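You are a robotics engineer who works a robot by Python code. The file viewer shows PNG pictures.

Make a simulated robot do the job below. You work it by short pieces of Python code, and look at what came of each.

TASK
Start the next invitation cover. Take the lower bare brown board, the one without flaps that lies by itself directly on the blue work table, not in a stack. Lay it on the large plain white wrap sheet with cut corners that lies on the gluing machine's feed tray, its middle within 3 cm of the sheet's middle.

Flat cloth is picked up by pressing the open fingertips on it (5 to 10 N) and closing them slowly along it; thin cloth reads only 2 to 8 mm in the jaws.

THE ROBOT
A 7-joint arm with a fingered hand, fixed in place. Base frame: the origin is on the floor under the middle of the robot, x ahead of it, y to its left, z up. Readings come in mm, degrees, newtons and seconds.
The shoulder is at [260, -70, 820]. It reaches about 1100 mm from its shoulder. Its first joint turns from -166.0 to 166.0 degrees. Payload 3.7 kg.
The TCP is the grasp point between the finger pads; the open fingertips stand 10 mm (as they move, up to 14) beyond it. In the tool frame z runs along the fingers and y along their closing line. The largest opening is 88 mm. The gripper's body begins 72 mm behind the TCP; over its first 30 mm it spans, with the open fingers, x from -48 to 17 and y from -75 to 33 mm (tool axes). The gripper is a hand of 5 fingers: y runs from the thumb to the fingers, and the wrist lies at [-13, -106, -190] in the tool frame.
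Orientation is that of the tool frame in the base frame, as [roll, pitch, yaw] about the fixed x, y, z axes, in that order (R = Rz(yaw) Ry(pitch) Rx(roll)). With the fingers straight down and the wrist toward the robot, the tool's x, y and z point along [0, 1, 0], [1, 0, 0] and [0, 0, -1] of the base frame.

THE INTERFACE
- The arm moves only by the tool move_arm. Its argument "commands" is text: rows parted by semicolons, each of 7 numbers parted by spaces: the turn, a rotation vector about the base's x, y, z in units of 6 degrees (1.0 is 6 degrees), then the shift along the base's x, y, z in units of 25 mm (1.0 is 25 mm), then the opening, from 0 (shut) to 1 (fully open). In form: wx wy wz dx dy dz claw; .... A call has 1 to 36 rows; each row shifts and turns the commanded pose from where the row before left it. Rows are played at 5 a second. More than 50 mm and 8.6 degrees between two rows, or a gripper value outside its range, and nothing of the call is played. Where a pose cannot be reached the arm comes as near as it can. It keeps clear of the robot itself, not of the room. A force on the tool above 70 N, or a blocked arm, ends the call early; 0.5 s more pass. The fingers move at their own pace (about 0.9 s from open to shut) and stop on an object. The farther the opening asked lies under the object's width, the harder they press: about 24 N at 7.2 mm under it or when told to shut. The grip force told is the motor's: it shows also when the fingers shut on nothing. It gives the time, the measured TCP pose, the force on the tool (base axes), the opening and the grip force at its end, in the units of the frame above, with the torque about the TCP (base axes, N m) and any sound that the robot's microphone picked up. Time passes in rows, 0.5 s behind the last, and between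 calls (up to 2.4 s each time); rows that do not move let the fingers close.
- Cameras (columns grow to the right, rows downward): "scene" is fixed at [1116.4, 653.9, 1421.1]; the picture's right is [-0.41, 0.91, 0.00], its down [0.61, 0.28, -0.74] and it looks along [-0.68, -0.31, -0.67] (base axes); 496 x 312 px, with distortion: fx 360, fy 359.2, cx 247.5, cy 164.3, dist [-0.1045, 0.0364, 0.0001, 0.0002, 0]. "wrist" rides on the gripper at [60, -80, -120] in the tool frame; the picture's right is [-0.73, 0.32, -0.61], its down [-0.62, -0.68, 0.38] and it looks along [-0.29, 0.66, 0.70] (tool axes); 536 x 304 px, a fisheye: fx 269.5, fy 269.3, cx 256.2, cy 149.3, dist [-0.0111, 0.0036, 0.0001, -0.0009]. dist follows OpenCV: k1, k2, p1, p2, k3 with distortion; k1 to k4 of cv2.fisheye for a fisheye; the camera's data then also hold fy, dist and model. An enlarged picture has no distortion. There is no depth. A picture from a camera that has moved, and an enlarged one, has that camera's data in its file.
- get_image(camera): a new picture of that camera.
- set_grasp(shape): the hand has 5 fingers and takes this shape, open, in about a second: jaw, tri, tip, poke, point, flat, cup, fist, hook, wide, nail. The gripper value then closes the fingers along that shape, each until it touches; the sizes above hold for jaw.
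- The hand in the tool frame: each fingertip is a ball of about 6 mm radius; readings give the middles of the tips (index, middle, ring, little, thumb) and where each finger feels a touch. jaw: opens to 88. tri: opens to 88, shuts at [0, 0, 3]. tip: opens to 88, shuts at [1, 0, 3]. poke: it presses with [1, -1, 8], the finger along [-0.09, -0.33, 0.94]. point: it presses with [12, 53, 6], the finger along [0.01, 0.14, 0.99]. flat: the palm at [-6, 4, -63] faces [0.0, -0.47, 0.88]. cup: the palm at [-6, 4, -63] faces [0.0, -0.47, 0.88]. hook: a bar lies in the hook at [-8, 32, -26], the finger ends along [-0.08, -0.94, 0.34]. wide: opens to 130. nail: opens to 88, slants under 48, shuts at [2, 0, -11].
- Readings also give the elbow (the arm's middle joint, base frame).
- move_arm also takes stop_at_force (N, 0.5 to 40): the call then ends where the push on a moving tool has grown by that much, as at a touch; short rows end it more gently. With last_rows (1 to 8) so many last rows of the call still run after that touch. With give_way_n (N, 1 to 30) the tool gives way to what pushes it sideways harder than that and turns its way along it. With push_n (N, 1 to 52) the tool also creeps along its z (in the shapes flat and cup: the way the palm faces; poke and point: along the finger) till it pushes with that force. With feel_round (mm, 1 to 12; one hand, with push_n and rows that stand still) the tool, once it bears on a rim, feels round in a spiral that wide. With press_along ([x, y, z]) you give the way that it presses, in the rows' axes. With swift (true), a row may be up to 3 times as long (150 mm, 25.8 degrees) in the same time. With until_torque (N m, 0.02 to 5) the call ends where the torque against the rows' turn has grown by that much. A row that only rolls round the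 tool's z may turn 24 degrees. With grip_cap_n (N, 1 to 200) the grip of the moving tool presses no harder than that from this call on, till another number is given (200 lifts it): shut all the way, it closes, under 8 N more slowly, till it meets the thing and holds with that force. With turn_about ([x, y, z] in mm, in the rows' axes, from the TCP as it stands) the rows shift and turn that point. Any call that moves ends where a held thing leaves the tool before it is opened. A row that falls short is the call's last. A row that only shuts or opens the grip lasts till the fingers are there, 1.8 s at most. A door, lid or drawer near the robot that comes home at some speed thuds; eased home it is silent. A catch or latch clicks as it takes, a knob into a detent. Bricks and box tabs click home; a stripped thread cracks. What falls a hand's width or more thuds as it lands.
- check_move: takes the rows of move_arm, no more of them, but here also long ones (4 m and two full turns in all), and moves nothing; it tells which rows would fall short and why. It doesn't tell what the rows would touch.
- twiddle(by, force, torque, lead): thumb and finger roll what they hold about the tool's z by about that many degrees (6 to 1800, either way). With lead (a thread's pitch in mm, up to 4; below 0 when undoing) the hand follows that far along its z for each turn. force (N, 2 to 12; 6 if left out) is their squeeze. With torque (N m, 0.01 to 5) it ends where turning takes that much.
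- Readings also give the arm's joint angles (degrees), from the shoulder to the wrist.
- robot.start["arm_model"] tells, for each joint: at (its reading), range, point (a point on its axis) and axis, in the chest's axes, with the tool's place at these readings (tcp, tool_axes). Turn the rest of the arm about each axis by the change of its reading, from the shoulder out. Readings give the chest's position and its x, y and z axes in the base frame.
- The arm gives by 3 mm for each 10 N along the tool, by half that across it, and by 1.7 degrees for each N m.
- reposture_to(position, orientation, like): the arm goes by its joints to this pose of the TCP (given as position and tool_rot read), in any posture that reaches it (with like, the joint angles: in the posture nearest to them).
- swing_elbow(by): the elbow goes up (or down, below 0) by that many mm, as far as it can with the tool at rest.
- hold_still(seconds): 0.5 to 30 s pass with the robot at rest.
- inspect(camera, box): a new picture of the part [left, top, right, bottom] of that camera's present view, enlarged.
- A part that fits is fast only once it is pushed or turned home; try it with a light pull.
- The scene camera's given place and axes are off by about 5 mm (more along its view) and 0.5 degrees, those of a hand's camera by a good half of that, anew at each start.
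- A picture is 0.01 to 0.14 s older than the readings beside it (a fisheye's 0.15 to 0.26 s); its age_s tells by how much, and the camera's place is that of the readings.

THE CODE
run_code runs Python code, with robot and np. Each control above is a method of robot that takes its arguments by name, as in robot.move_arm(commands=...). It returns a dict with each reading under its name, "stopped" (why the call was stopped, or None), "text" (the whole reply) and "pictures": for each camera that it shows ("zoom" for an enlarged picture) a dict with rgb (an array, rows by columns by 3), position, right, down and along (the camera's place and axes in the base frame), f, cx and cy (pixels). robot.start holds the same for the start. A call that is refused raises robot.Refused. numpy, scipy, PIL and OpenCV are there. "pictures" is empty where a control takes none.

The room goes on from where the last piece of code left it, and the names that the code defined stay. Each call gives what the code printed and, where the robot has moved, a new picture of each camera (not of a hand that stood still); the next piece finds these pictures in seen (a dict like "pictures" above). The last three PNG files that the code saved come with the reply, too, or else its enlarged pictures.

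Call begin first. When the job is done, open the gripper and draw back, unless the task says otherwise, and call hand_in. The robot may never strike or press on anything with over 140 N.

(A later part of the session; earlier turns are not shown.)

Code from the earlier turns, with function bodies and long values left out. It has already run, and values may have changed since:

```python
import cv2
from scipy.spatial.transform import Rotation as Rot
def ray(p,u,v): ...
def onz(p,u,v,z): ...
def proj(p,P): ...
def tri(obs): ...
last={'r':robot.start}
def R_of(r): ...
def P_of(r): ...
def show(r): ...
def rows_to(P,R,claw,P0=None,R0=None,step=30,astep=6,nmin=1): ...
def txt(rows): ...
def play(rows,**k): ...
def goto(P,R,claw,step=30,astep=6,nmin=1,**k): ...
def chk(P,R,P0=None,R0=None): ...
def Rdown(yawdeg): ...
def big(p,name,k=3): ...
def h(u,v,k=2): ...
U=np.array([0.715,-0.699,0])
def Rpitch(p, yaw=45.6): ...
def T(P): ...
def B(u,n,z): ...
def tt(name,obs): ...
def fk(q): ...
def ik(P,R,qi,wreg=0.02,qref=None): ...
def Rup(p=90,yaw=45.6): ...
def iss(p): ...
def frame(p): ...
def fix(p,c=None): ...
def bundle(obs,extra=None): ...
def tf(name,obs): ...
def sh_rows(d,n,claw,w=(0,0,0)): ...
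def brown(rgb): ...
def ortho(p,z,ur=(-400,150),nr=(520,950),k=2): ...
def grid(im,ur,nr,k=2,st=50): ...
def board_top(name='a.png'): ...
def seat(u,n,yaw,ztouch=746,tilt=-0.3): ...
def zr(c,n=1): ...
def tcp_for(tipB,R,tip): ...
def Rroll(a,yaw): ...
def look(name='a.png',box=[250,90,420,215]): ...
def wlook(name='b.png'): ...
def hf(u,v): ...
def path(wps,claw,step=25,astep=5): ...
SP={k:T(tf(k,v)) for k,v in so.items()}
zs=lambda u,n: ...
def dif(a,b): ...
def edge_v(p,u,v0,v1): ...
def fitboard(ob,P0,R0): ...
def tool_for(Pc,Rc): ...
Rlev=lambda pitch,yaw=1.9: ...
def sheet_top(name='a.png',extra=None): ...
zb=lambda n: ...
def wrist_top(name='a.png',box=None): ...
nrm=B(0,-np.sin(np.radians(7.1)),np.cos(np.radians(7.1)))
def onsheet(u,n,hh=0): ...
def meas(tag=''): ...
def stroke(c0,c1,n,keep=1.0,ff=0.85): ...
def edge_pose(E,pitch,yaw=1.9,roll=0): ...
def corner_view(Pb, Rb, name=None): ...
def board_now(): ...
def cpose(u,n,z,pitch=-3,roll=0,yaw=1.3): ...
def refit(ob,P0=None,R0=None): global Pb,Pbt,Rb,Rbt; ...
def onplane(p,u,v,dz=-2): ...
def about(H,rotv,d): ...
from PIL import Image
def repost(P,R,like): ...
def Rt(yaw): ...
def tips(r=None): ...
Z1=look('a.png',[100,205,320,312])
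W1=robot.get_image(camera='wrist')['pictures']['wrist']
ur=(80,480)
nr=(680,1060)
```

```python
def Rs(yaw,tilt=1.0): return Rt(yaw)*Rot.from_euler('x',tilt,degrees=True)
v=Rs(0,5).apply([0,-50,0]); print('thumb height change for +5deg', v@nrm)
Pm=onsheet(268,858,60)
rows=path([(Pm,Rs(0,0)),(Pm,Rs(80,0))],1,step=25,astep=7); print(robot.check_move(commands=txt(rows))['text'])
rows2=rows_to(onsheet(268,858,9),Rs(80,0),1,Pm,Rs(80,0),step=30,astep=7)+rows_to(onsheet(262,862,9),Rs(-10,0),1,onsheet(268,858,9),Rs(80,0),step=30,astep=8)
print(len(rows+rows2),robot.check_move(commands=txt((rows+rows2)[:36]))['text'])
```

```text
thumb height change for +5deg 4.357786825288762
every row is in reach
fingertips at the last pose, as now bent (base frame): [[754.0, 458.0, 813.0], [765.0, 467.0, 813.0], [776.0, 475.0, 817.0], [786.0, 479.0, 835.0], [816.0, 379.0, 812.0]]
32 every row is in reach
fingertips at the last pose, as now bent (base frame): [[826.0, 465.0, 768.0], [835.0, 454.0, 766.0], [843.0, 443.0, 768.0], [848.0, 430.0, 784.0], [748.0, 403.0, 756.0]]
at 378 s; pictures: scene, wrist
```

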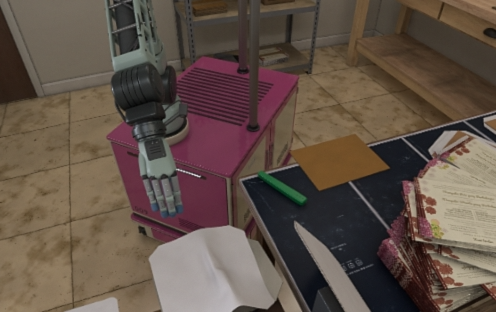

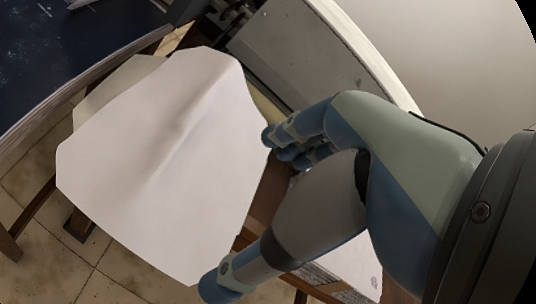

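```python
Pm=onsheet(264,858,70)
play(path([(Pm,Rs(20,-1)),(Pm,Rs(80,-1))],1,step=25,astep=7))
goto(onsheet(264,858,30),Rs(80,-1),1,step=12)
r=goto(onsheet(264,858,2),Rs(80,-1),1,step=3,stop_at_force=2.0); print(tips())
r=play(zr(1,3),push_n=3); print(tips())
Z=look('a.png',[100,205,320,312])
```

```text
t 381.9 pos [782.6, 422.4, 825.2] rot [177.6, 7.0, -144.5] F [0.8, -0.2, -0.5] T [0.02, 0.01, -0.03] w 83.0 g 0.1 stop None 
  q [-4.0, 47.5, 52.8, 80.5, 2.9, 54.2, -87.7] elbow [615.6, -11.3, 1115.5]
t 383.1 pos [786.7, 425.8, 783.7] rot [177.6, 7.0, -144.6] F [-0.5, -0.1, -0.1] T [0.0, 0.0, -0.03] w 83.0 g 0.0 stop None 
  q [-4.6, 50.2, 51.7, 81.7, 1.9, 51.2, -88.9] elbow [627.2, -6.8, 1097.4]
t 385.3 pos [786.3, 427.7, 764.4] rot [177.6, 6.9, -144.5] F [0.0, 0.0, 1.2] T [0.04, 0.04, 0.01] w 81.4 g 0.1 stop stopped in row 8: the force on the tool changed by as much as was asked; the commanded pose now lies on the row's line, as far along as the tool got 
  q [-5.0, 51.7, 51.3, 82.1, 1.4, 49.6, -89.5] elbow [639.1, -3.9, 1089.8]
([(214, 859, 7.6), (216, 873, 5.7), (218, 886, 8.0), (223, 897, 25.9), (312, 847, 6.3)], None)
t 386.3 pos [786.4, 427.7, 764.1] rot [177.7, 6.7, -144.6] F [-0.4, -0.4, 2.6] T [0.12, 0.05, 0.05] w 82.0 g 0.0 stop None 
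  q [-5.0, 51.7, 51.2, 82.0, 1.3, 49.8, -89.5] elbow [639.4, -2.9, 1085.3]
([(214, 859, 7.2), (215, 873, 5.3), (218, 886, 7.5), (223, 897, 25.4), (312, 847, 6.1)], None)
at 387 s; pictures: scene, wrist, a.png
```

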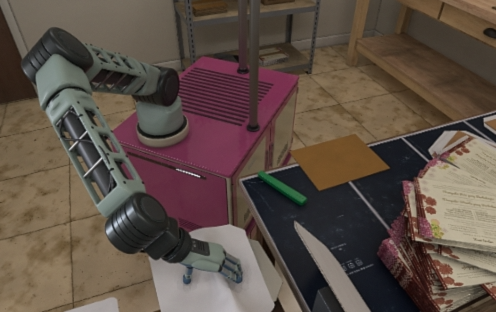

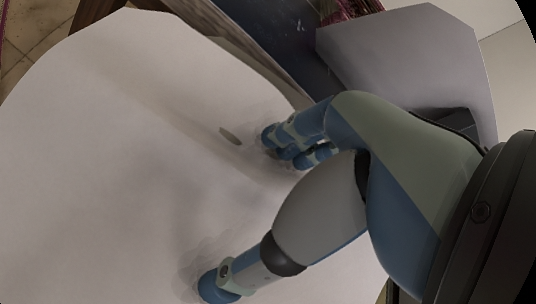

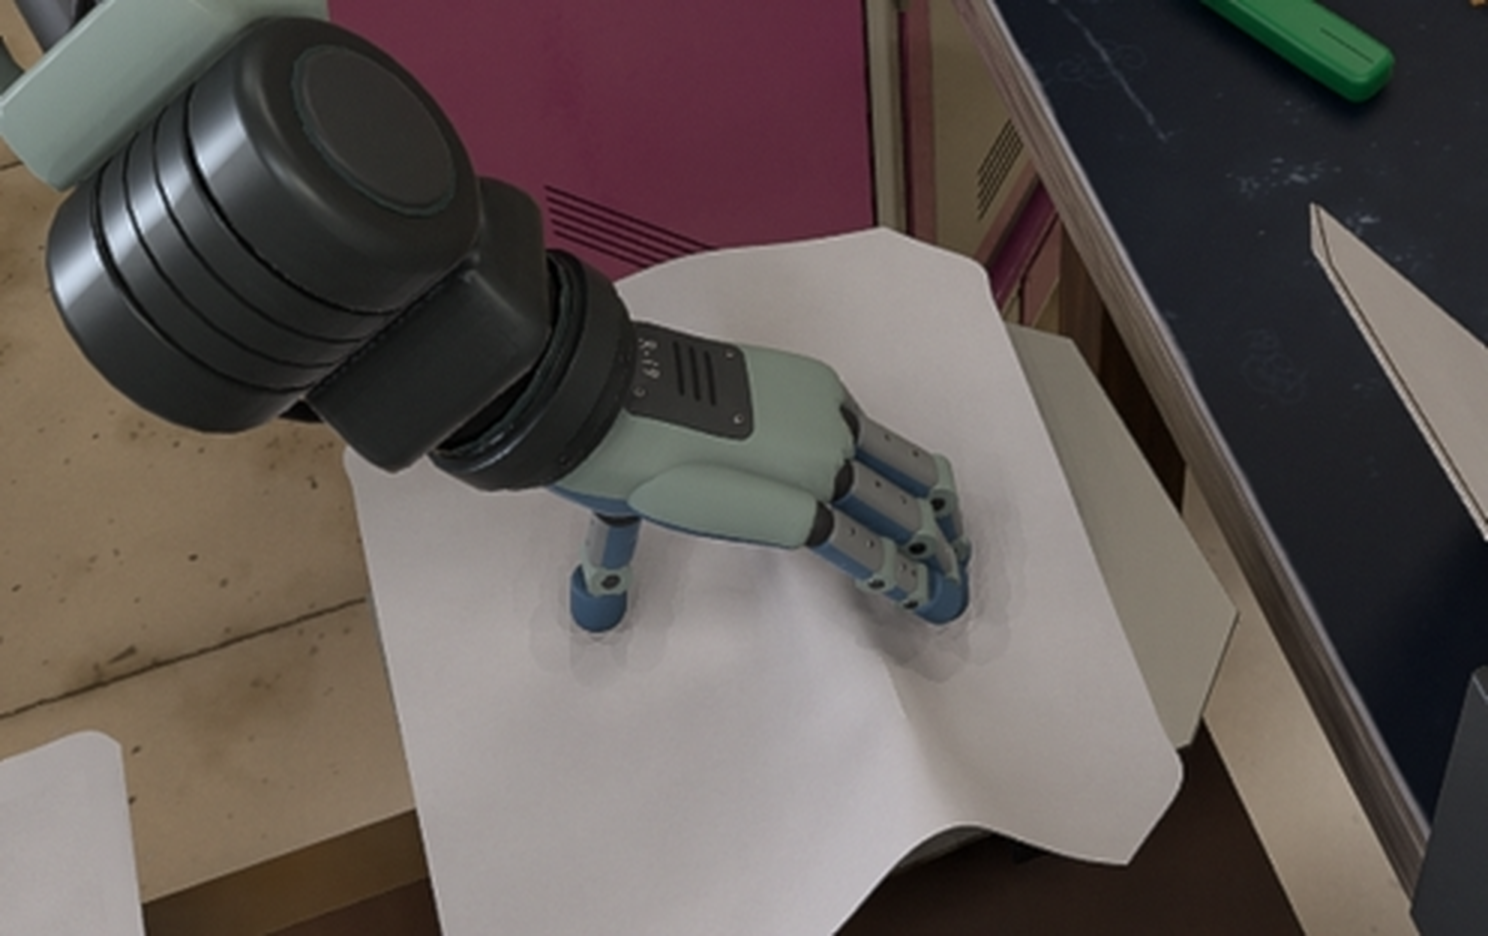

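```python
def loadpos(r=None):
    r=r or last['r']; Rr=R_of(r); F=Rr.inv().apply(r['contact_force']); Tq=Rr.inv().apply(r['ft_torque']); return 'load at tool y',round(1000*Tq[0]/F[2]),'Fz',round(F[2],1)
xax=R_of(last['r']).apply([1,0,0])
r=play(sh_rows([0,0,0],2,1,w=-1.0*xax)+zr(1,2),push_n=3); print(tips(),loadpos())
r=play(sh_rows([0,0,0],10,1,w=-30*nrm),push_n=3); print(tips(),loadpos())
Z=look('a.png',[100,205,320,312])
```

```text
t 389.9 pos [786.2, 428.0, 763.8] rot [177.0, 7.0, -144.4] F [0.5, -0.1, 2.3] T [0.01, 0.0, 0.02] w 81.8 g 0.0 stop None 
  q [-4.6, 52.0, 51.7, 82.1, 1.7, 49.6, -89.9] elbow [641.7, -3.1, 1087.6]
([(214, 859, 7.5), (217, 873, 4.8), (217, 886, 7.9), (222, 897, 25.9), (312, 847, 5.1)], None) ('load at tool y', 5, 'Fz', np.float64(-2.3))
t 392.7 pos [786.5, 428.2, 763.6] rot [173.7, 5.3, -174.5] F [0.3, -1.3, 3.6] T [-0.16, -0.04, 0.02] w 78.3 g 0.1 stop None 
  q [-4.1, 44.5, 46.7, 93.9, 9.9, 25.3, -72.0] elbow [603.1, -15.2, 1135.7]
([(222, 883, 7.2), (231, 895, 5.6), (239, 905, 7.6), (250, 911, 25.5), (298, 826, 4.9)], None) ('load at tool y', -43, 'Fz', np.float64(-3.7))
at 393 s; pictures: scene, wrist, a.png
```

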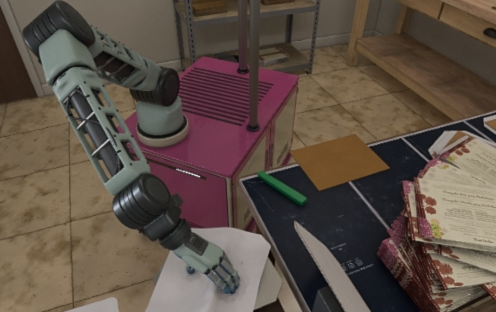

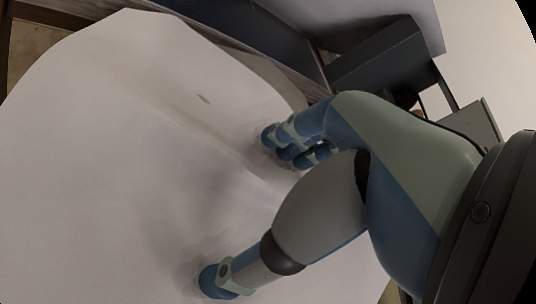

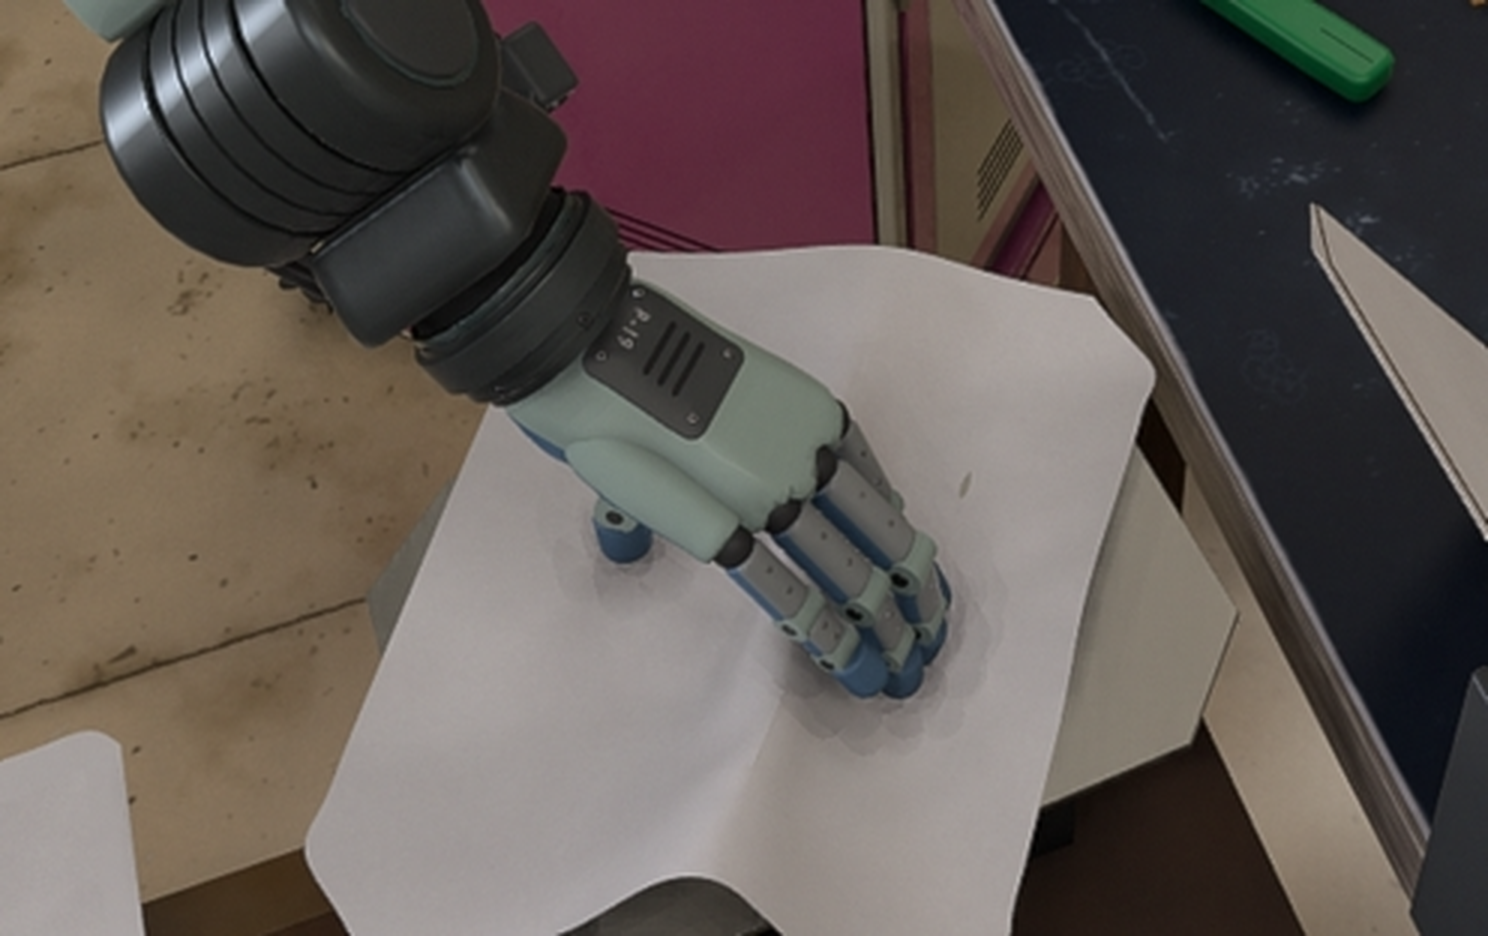

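```python
xax=R_of(last['r']).apply([1,0,0])
r=play(sh_rows(U*10,3,1,w=0.4*xax)+sh_rows([0,0,0],10,1,w=-30*nrm),push_n=3); print(tips(),loadpos())
if r['width']>65 and not r['stopped']:
    r=play(sh_rows([0,0,0],9,1,w=-27*nrm),push_n=3); print(tips(),loadpos())
Z=look('a.png',[100,205,320,312])
Image.fromarray(grid(ortho(Z,lambda u,n:zs(u,n),ur,nr),ur,nr)).save('b.png')
```

```text
t 398.5 pos [794.1, 419.6, 764.4] rot [172.0, 2.3, 155.3] F [0.3, -1.0, 3.0] T [-0.01, 0.0, 0.01] w 78.8 g 0.1 stop None 
  q [-13.9, 35.5, 32.1, 102.1, 19.5, 6.1, -50.8] elbow [543.7, 24.5, 1177.9]
([(253, 899, 7.7), (267, 906, 5.8), (279, 910, 8.1), (292, 909, 26.1), (290, 812, 5.6)], None) ('load at tool y', -3, 'Fz', np.float64(-3.0))
t 401.0 pos [794.5, 421.6, 764.0] rot [171.6, -1.1, 128.6] F [-0.3, 0.7, 4.2] T [0.03, -0.04, -0.03] w 77.8 g 0.1 stop None 
  q [-44.2, 30.3, -2.9, 105.0, 35.5, -0.9, -31.5] elbow [459.7, 118.3, 1201.2]
([(274, 906, 7.2), (289, 907, 4.5), (302, 903, 7.5), (315, 897, 25.4), (267, 812, 5.0)], None) ('load at tool y', 12, 'Fz', np.float64(-4.1))
at 402 s; pictures: scene, wrist, a.png, b.png
```

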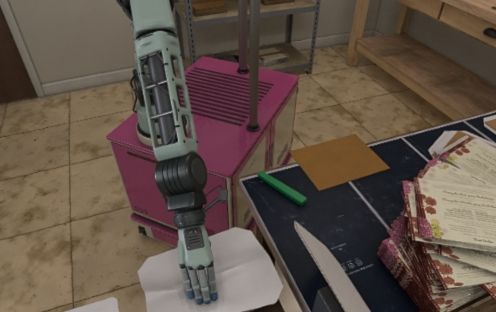

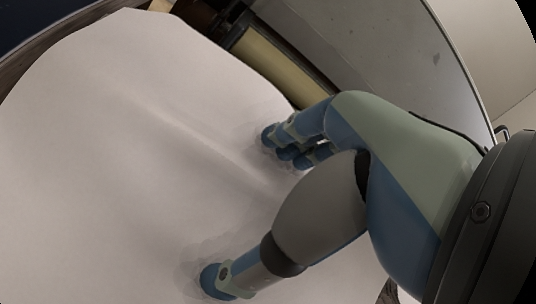

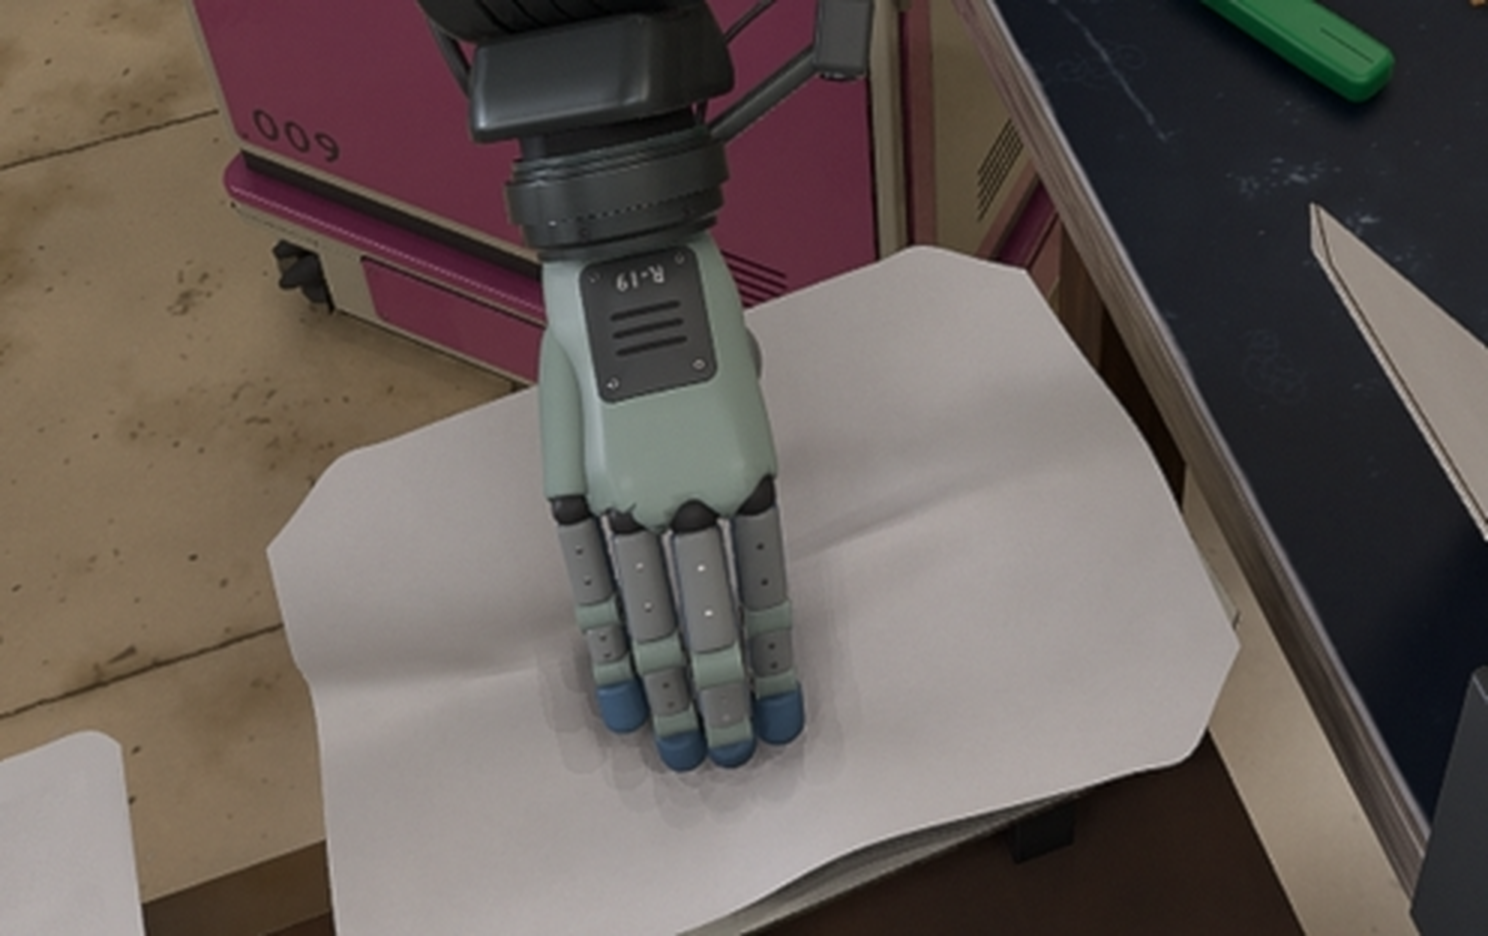

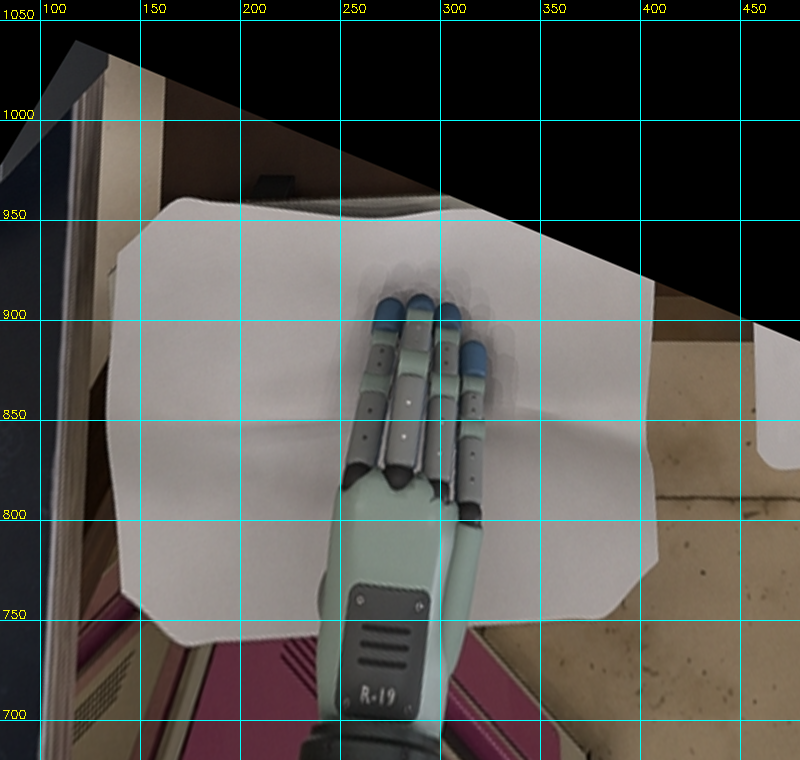

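```python
ts=np.cross(nrm,U); ts/=np.linalg.norm(ts); print(T(ts*100))
r=play(sh_rows(-U*20+ts*18,9,1,w=-1.5*nrm),push_n=2.5); print(tips(),loadpos())
play(sh_rows(nrm*12,4,1)); play(sh_rows(nrm*40,3,1))
def survey(P=None):
    global Z1,W1
    goto(B(300,715,910) if P is None else P,Rt(0),1,step=25)
    Z1=look('a.png',[100,205,320,312]); W1=robot.get_image(camera='wrist')['pictures']['wrist']
    ur=(80,480);nr=(680,1060); ims=[]
    for p in (Z1,W1):
        g=grid(ortho(p,lambda u,n:zs(u,n),ur,nr),ur,nr)
        for P in SP.values(): cv2.circle(g,(int((P[0]-ur[0])*2),int((nr[1]-P[1])*2)),4,(255,0,0),1)
        ims.append(g)
    Image.fromarray(np.hstack(ims)).save('b.png')
    Image.fromarray(W1['rgb']).resize((1608,912),Image.LANCZOS).save('c.png')
survey()
```

```text
[-0.  99.2 12.4]
t 405.9 pos [793.6, 448.8, 766.3] rot [171.8, -1.0, 127.0] F [-0.9, -0.8, 3.2] T [-0.03, -0.02, -0.02] w 78.9 g 0.1 stop None 
  q [-53.8, 32.2, -12.6, 101.9, 37.9, 1.8, -28.2] elbow [432.5, 154.0, 1191.9]
([(256, 924, 7.0), (270, 924, 4.7), (284, 921, 7.4), (297, 915, 25.4), (246, 830, 4.6)], None) ('load at tool y', -1, 'Fz', np.float64(-3.3))
t 407.3 pos [791.1, 448.2, 777.6] rot [171.8, -1.0, 127.0] F [0.2, 0.2, 0.6] T [0.01, -0.02, 0.02] w 87.1 g 0.0 stop None 
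  q [-55.3, 31.5, -14.6, 101.6, 37.8, 3.3, -27.6] elbow [427.1, 151.7, 1197.6]
t 408.4 pos [789.2, 443.3, 816.5] rot [171.8, -1.0, 127.0] F [0.0, 0.4, -0.7] T [0.02, -0.01, 0.02] w 87.1 g 0.0 stop None 
  q [-60.6, 29.0, -21.7, 100.8, 36.4, 8.2, -24.9] elbow [402.9, 147.9, 1209.6]
t 410.3 pos [712.3, 302.8, 910.0] rot [172.7, -0.4, 135.5] F [-0.7, -1.1, 0.0] T [0.03, 0.0, -0.02] w 87.1 g 0.0 stop None 
  q [-46.9, 6.1, -11.6, 117.4, 33.8, 15.0, -39.1] elbow [327.8, -8.5, 1280.0]
at 410 s; pictures: scene, wrist, a.png, b.png, c.png
```

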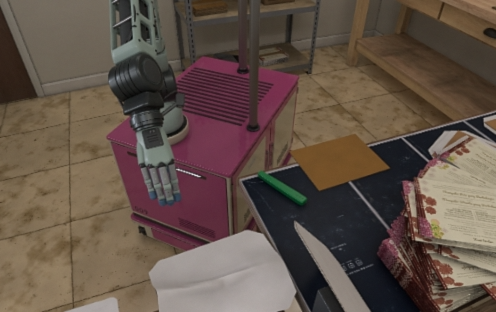

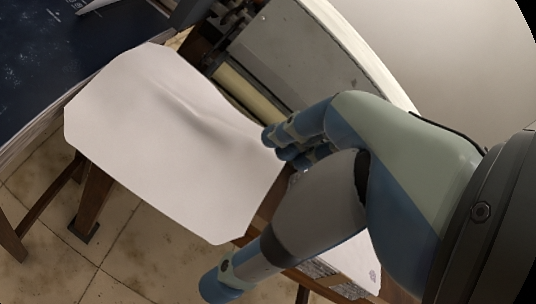

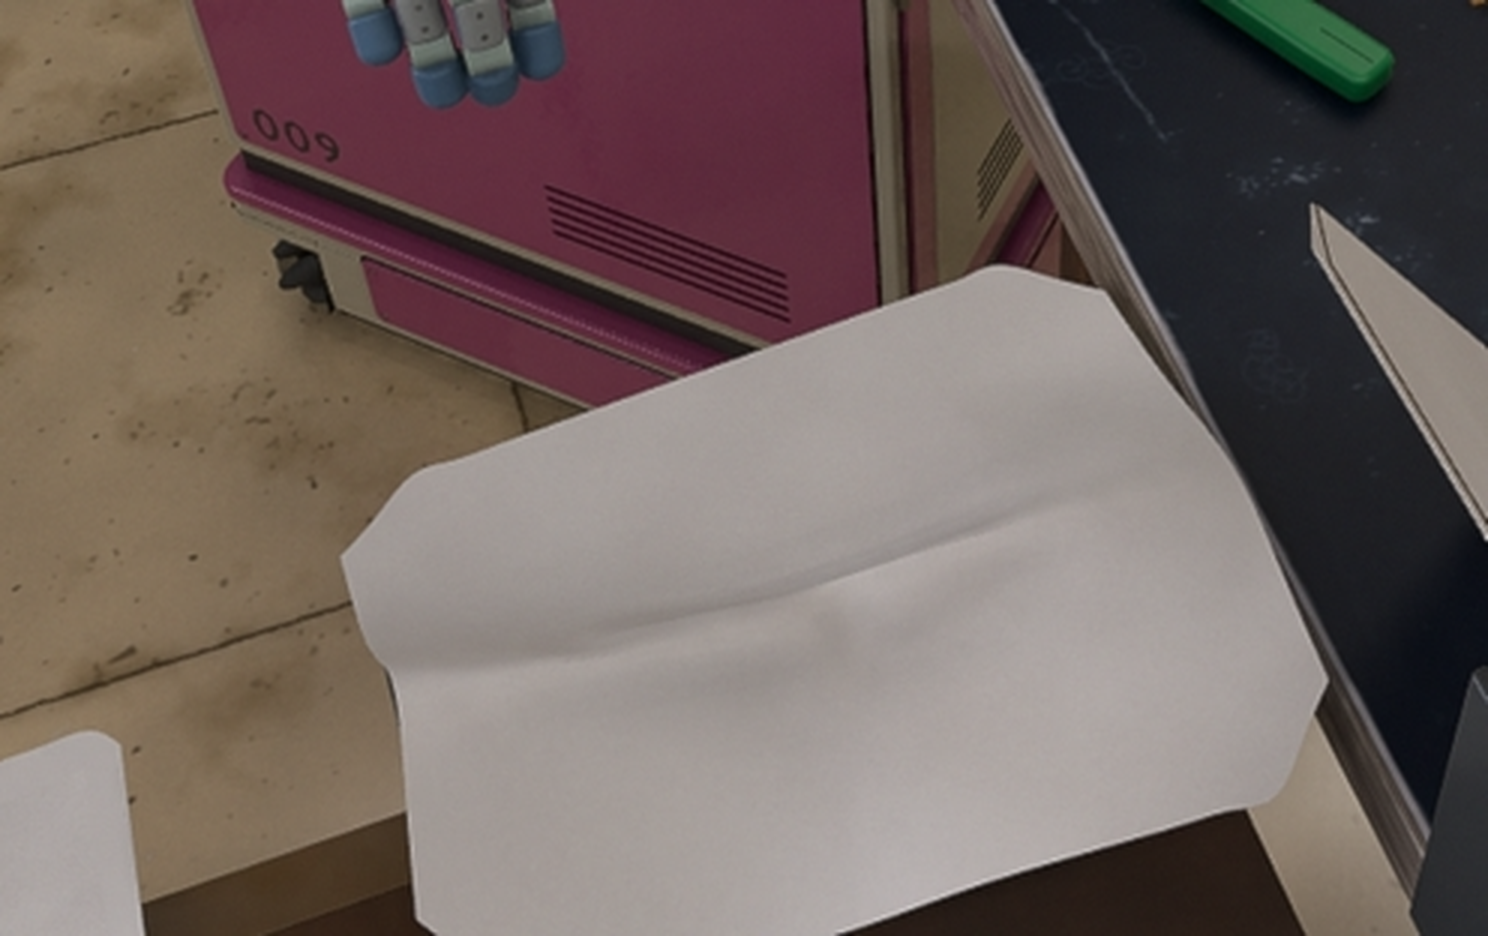

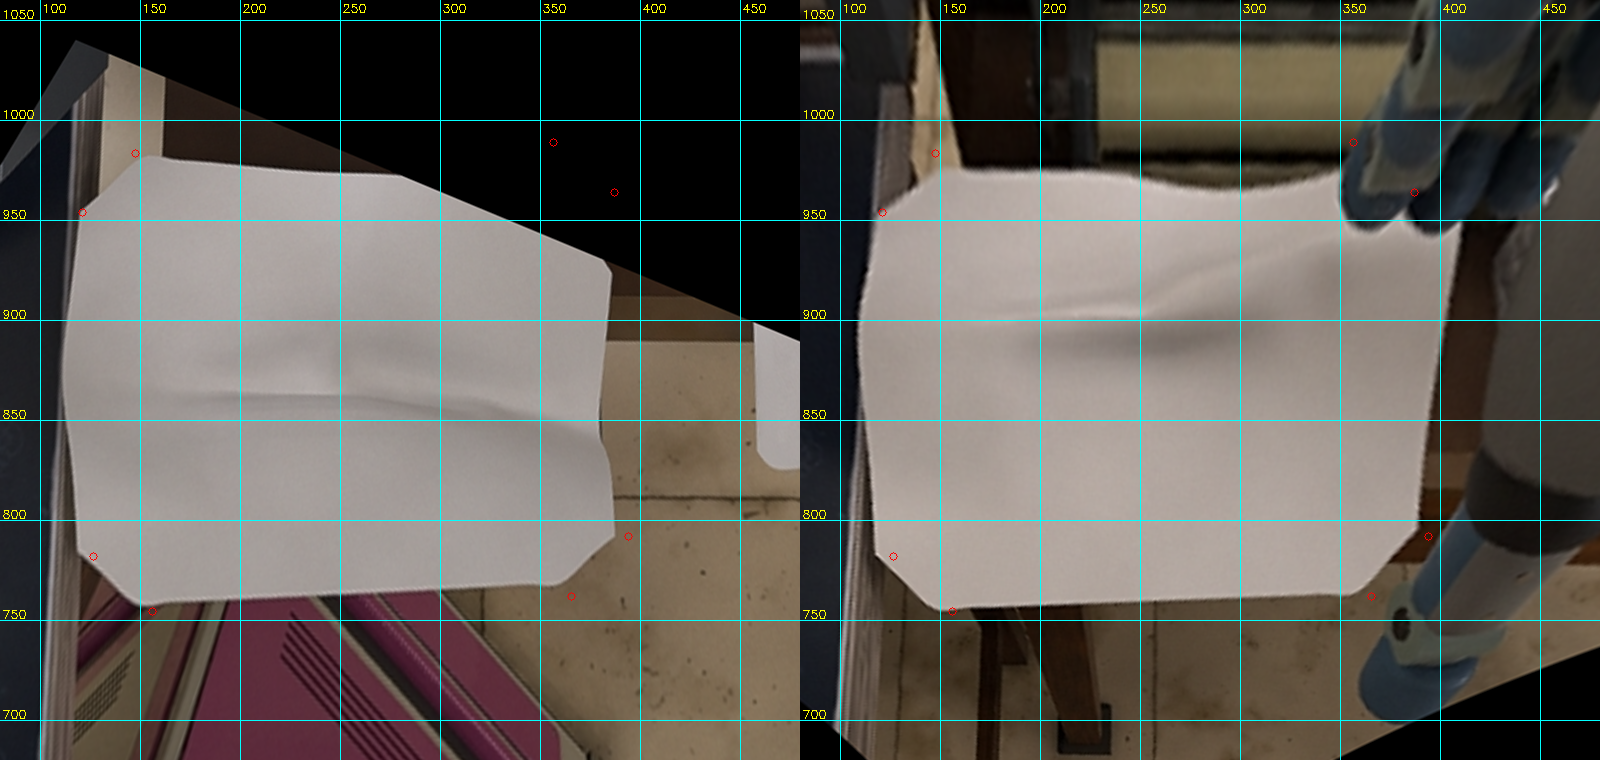

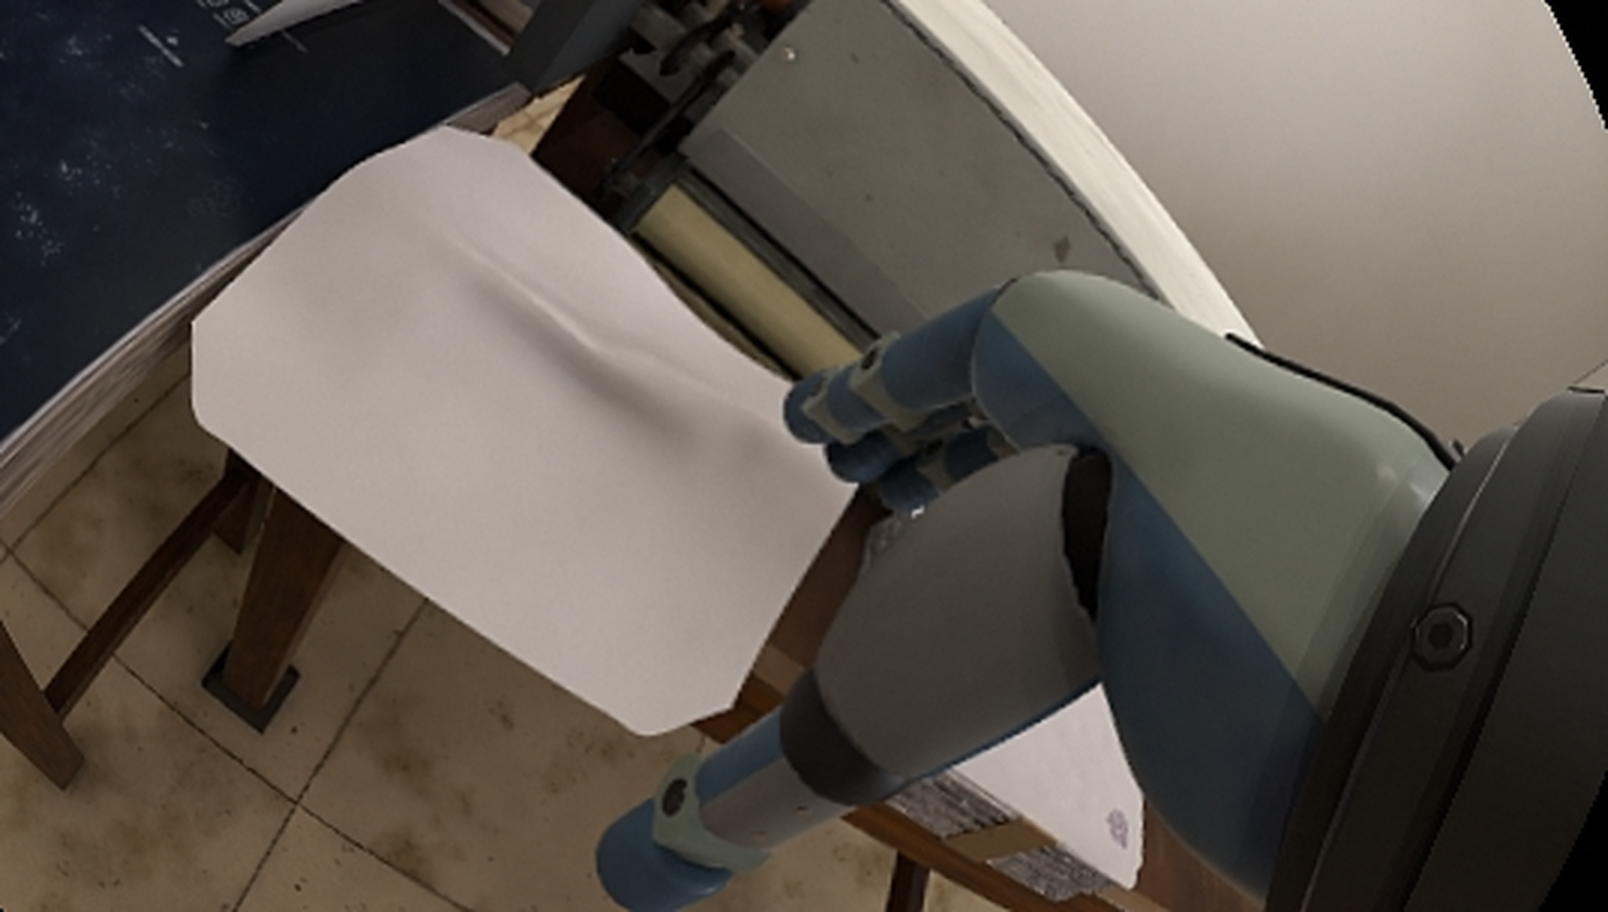

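```python
def tap(u,n,h0=35,f=3.0,yaw=0,tilt=8,up=None,hold=0):
    R=Rs(yaw,tilt); off=R.apply([-9,50,3])
    goto(onsheet(u,n,h0+6)-off,R,1,step=25)
    r=goto(onsheet(u,n,-2)-off,R,1,step=4,stop_at_force=f); print('   ',tips()[0])
    if hold: r=robot.hold_still(seconds=hold); last['r']=r
    play(sh_rows(nrm*((up or h0)),3,1))
import io,contextlib
def quiet(fn,*a,**k):
    s=io.StringIO()
    with contextlib.redirect_stdout(s): o=fn(*a,**k)
    for l in s.getvalue().splitlines():
        if l.startswith('    ') : print(l)
    show(last['r']); return o
goto(onsheet(150,826,80),Rs(0,8),1)
for u in [160,190,220,250]: quiet(tap,u,876)
survey()
```

```text
t 412.2 pos [678.4, 477.8, 830.1] rot [-179.0, 0.1, 135.9] F [-0.2, -0.1, 0.3] T [0.02, -0.01, 0.02] w 87.1 g 0.0 stop None 
  q [-72.0, 25.3, -25.1, 102.2, 19.8, 19.4, -10.2] elbow [350.1, 145.5, 1227.0]
    [(146, 873, 7.4), (160, 874, 5.0), (174, 874, 7.7), (187, 872, 25.9), (151, 774, 22.7)]
t 416.8 pos [681.2, 479.4, 804.9] rot [-178.9, 0.1, 135.4] F [-0.3, -0.1, 0.3] T [-0.01, 0.01, 0.0] w 87.9 g 0.0 stop None 
  q [-69.9, 27.1, -22.7, 103.1, 20.4, 16.5, -10.4] elbow [359.6, 154.9, 1217.8]
    [(177, 877, 8.2), (190, 878, 6.4), (205, 878, 8.5), (218, 876, 26.7), (182, 778, 23.4)]
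t 421.3 pos [702.9, 460.6, 804.8] rot [-178.9, 0.1, 135.6] F [0.7, 0.2, 0.6] T [-0.03, 0.0, 0.01] w 87.9 g 0.1 stop None 
  q [-64.4, 26.6, -19.1, 103.1, 20.6, 16.5, -13.6] elbow [377.0, 143.4, 1217.2]
    [(207, 873, 8.3), (220, 874, 6.5), (234, 874, 9.2), (248, 872, 26.7), (212, 774, 23.2)]
t 425.8 pos [724.0, 437.7, 803.7] rot [-179.1, 0.0, 135.6] F [-0.4, -0.7, 0.0] T [0.0, -0.02, 0.0] w 87.9 g 0.0 stop None 
  q [-58.5, 25.8, -15.2, 103.9, 21.2, 15.9, -17.2] elbow [390.9, 127.8, 1223.4]
    [(237, 873, 9.0), (252, 875, 7.5), (264, 874, 9.9), (278, 872, 27.4), (242, 774, 23.7)]
t 430.2 pos [745.4, 417.1, 803.8] rot [-178.9, -0.1, 135.5] F [-0.9, -1.0, 1.0] T [0.03, 0.02, -0.01] w 87.7 g 0.0 stop None 
  q [-52.7, 25.6, -11.5, 103.7, 21.6, 16.0, -20.6] elbow [411.6, 115.3, 1224.3]
t 432.1 pos [715.1, 302.2, 909.8] rot [172.7, 0.2, 135.5] F [-0.7, 0.5, 0.0] T [0.01, 0.01, 0.0] w 87.7 g 0.1 stop None 
  q [-38.5, 6.2, -2.6, 117.4, 28.7, 14.0, -34.8] elbow [334.2, -14.3, 1281.0]
at 432 s; pictures: scene, wrist, a.png, b.png, c.png
```

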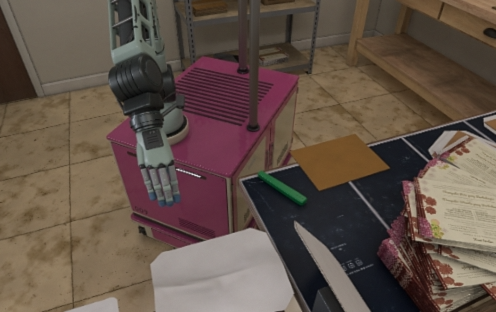

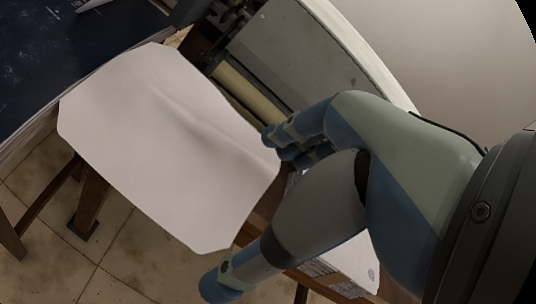

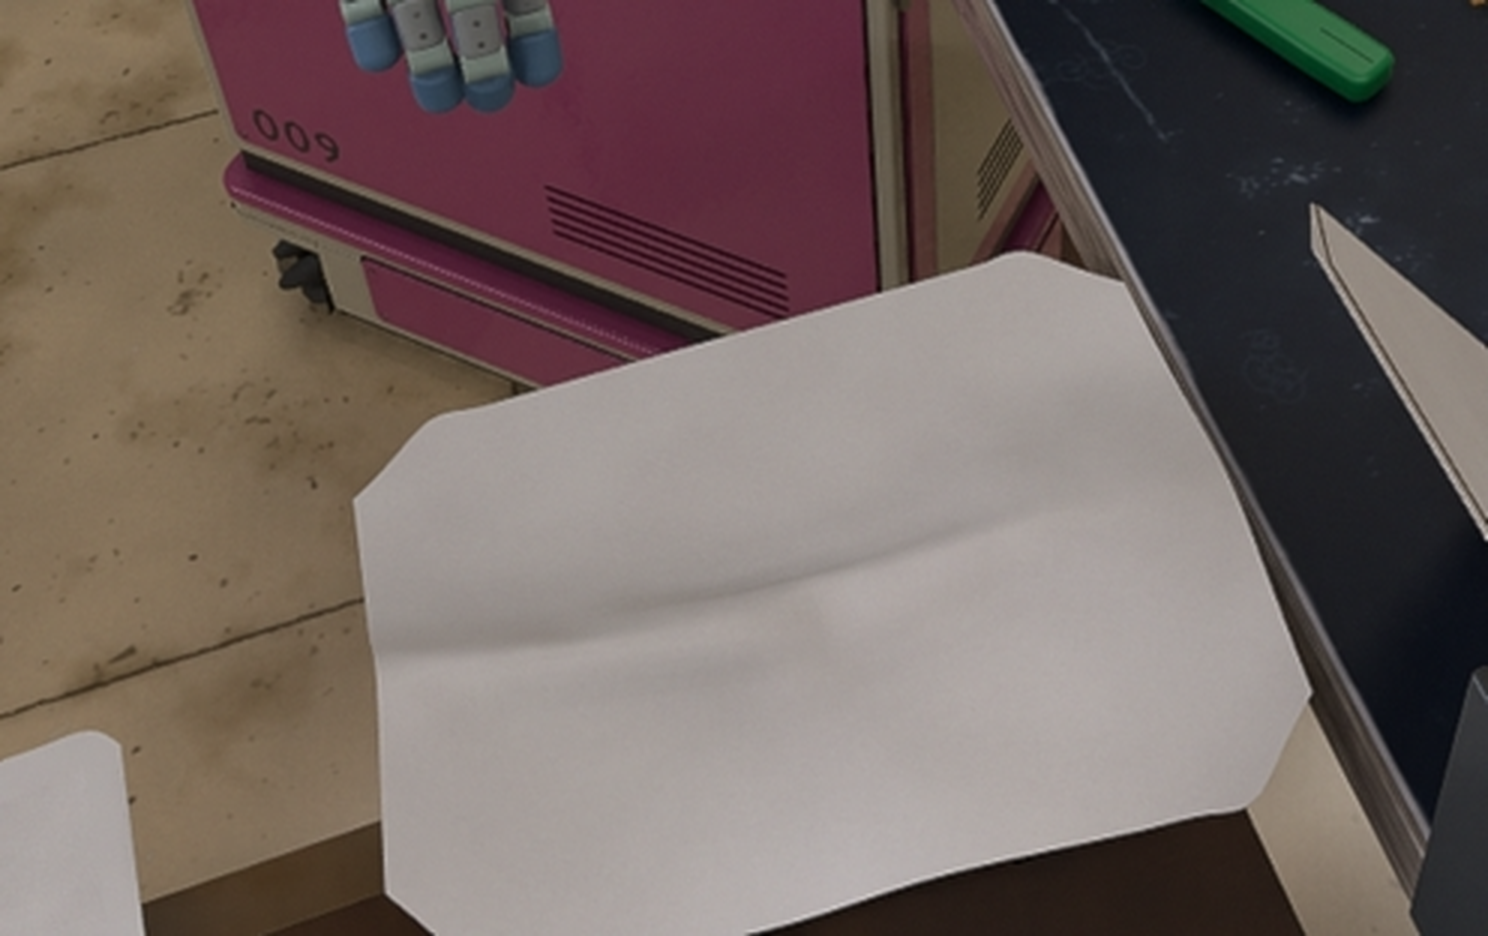

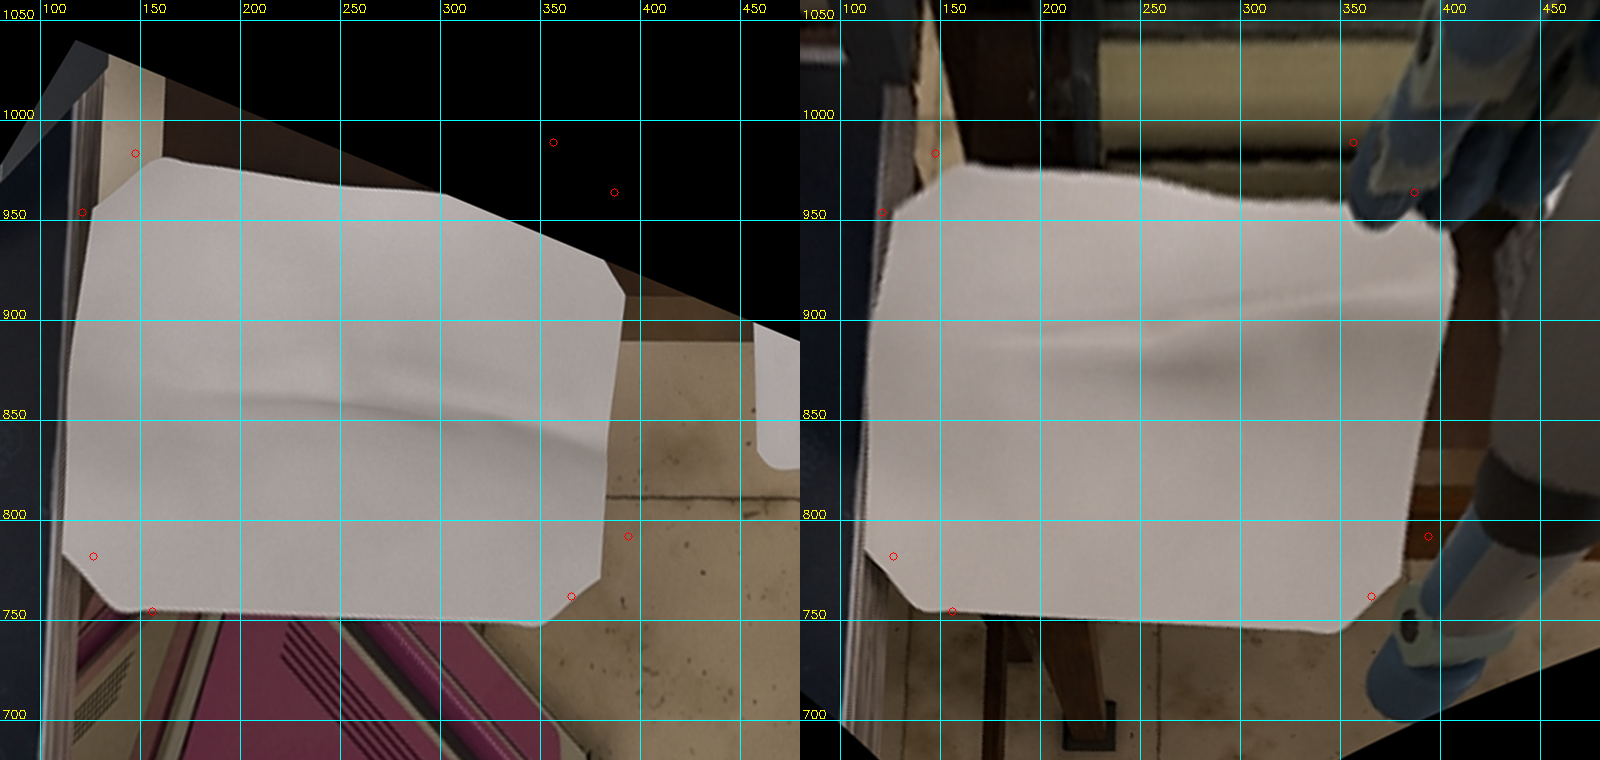

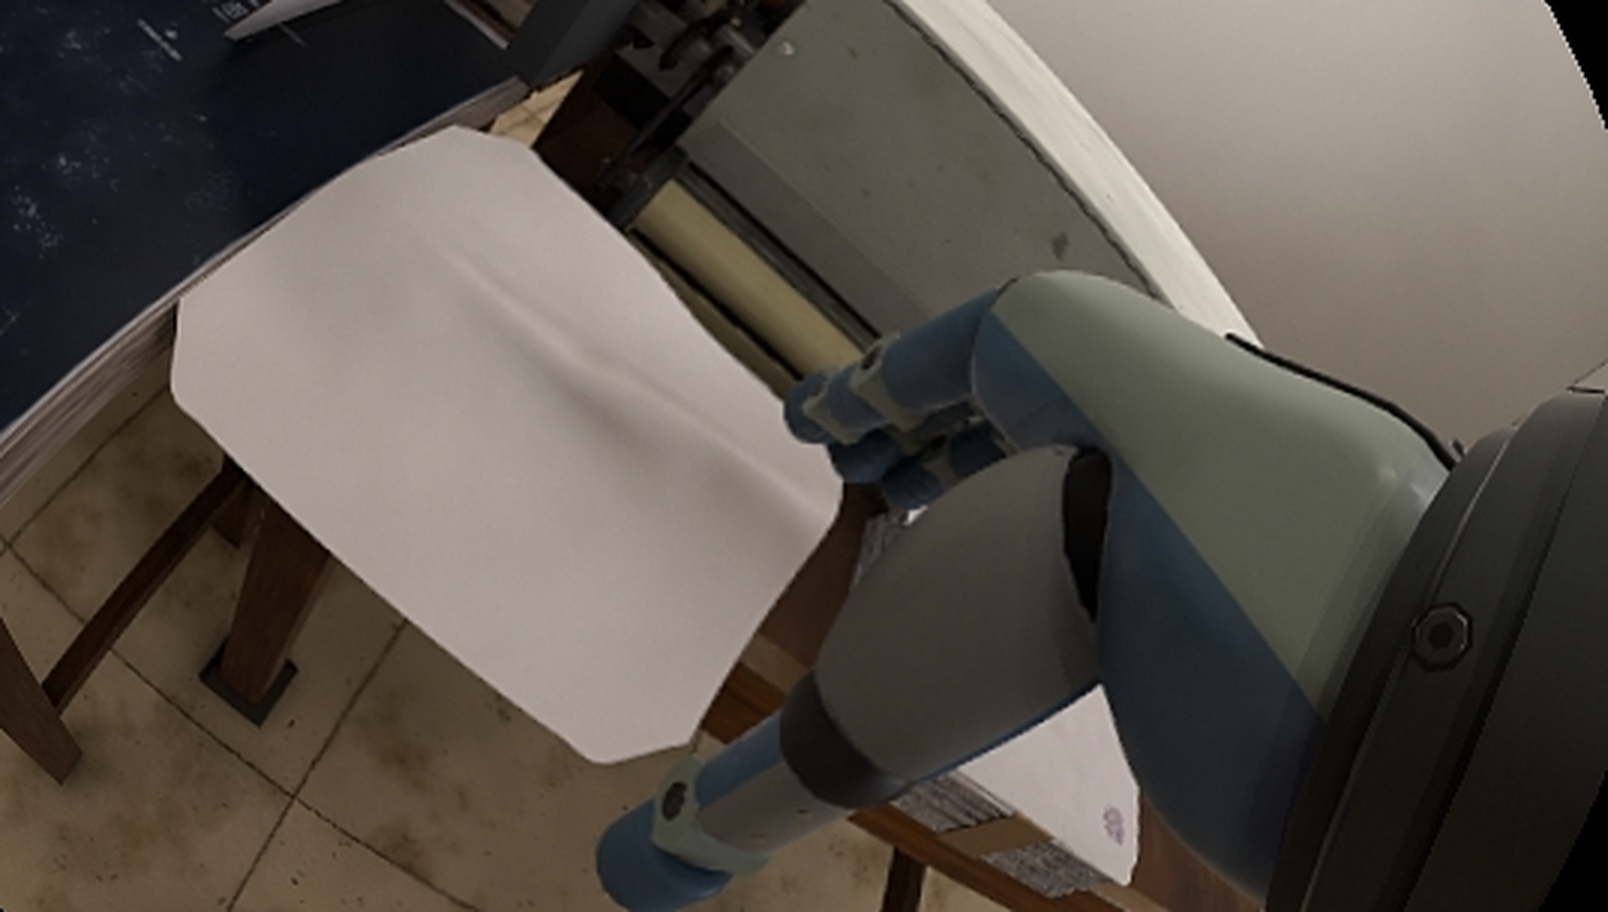

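```python
goto(onsheet(270,820,85),Rs(0,8),1)
for u,n in [(278,871),(305,870),(332,868),(358,866)]: quiet(tap,u,n,h0=55,f=4)
survey()
```

```text
t 433.6 pos [758.9, 389.0, 834.0] rot [-179.0, 0.0, 135.4] F [1.4, -0.4, -0.2] T [0.03, 0.0, 0.0] w 87.7 g 0.1 stop None 
  q [-47.8, 22.6, -8.8, 103.6, 18.9, 19.0, -20.7] elbow [412.2, 85.4, 1234.5]
    [(263, 868, 7.7), (277, 869, 5.9), (291, 868, 8.6), (305, 867, 26.0), (268, 768, 22.2)]
t 438.8 pos [760.3, 392.4, 821.2] rot [-179.2, 0.0, 135.6] F [0.3, -0.3, -0.2] T [-0.03, -0.02, 0.0] w 87.7 g 0.1 stop None 
  q [-47.5, 23.6, -8.2, 103.8, 20.2, 17.5, -22.0] elbow [416.6, 93.1, 1228.7]
    [(290, 868, 9.2), (303, 870, 7.0), (317, 869, 10.1), (331, 868, 27.6), (294, 769, 23.9)]
t 444.3 pos [779.3, 375.5, 823.4] rot [-179.2, 0.0, 135.6] F [0.1, 0.9, 0.1] T [0.03, -0.01, 0.01] w 88.1 g 0.0 stop None 
  q [-42.7, 23.8, -5.3, 103.1, 20.5, 18.2, -24.6] elbow [431.3, 83.3, 1230.3]
    [(316, 866, 7.8), (329, 867, 5.6), (343, 867, 8.7), (357, 865, 26.2), (321, 767, 22.5)]
t 449.8 pos [795.3, 353.7, 821.3] rot [-179.2, 0.1, 135.6] F [0.9, -0.5, 0.5] T [-0.01, -0.02, 0.02] w 87.3 g 0.1 stop None 
  q [-37.5, 23.7, -2.0, 103.4, 21.2, 18.2, -27.8] elbow [442.6, 69.1, 1228.8]
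    [(343, 864, 7.8), (357, 865, 5.6), (371, 864, 8.6), (385, 863, 26.1), (348, 765, 23.1)]
t 455.2 pos [814.1, 334.8, 822.0] rot [-178.7, -0.1, 135.1] F [-0.3, -0.4, -0.5] T [-0.02, 0.01, 0.01] w 87.6 g 0.0 stop None 
  q [-33.4, 24.2, 0.0, 102.2, 21.3, 19.7, -29.6] elbow [451.9, 56.5, 1228.2]
t 456.9 pos [714.4, 300.7, 909.6] rot [172.9, 0.0, 135.8] F [-0.2, -0.3, 0.3] T [0.01, -0.03, 0.02] w 87.6 g 0.0 stop None 
  q [-30.5, 6.2, 5.8, 117.3, 26.0, 14.3, -32.7] elbow [338.5, -20.1, 1280.3]
at 457 s; pictures: scene, wrist, a.png, b.png, c.png
```

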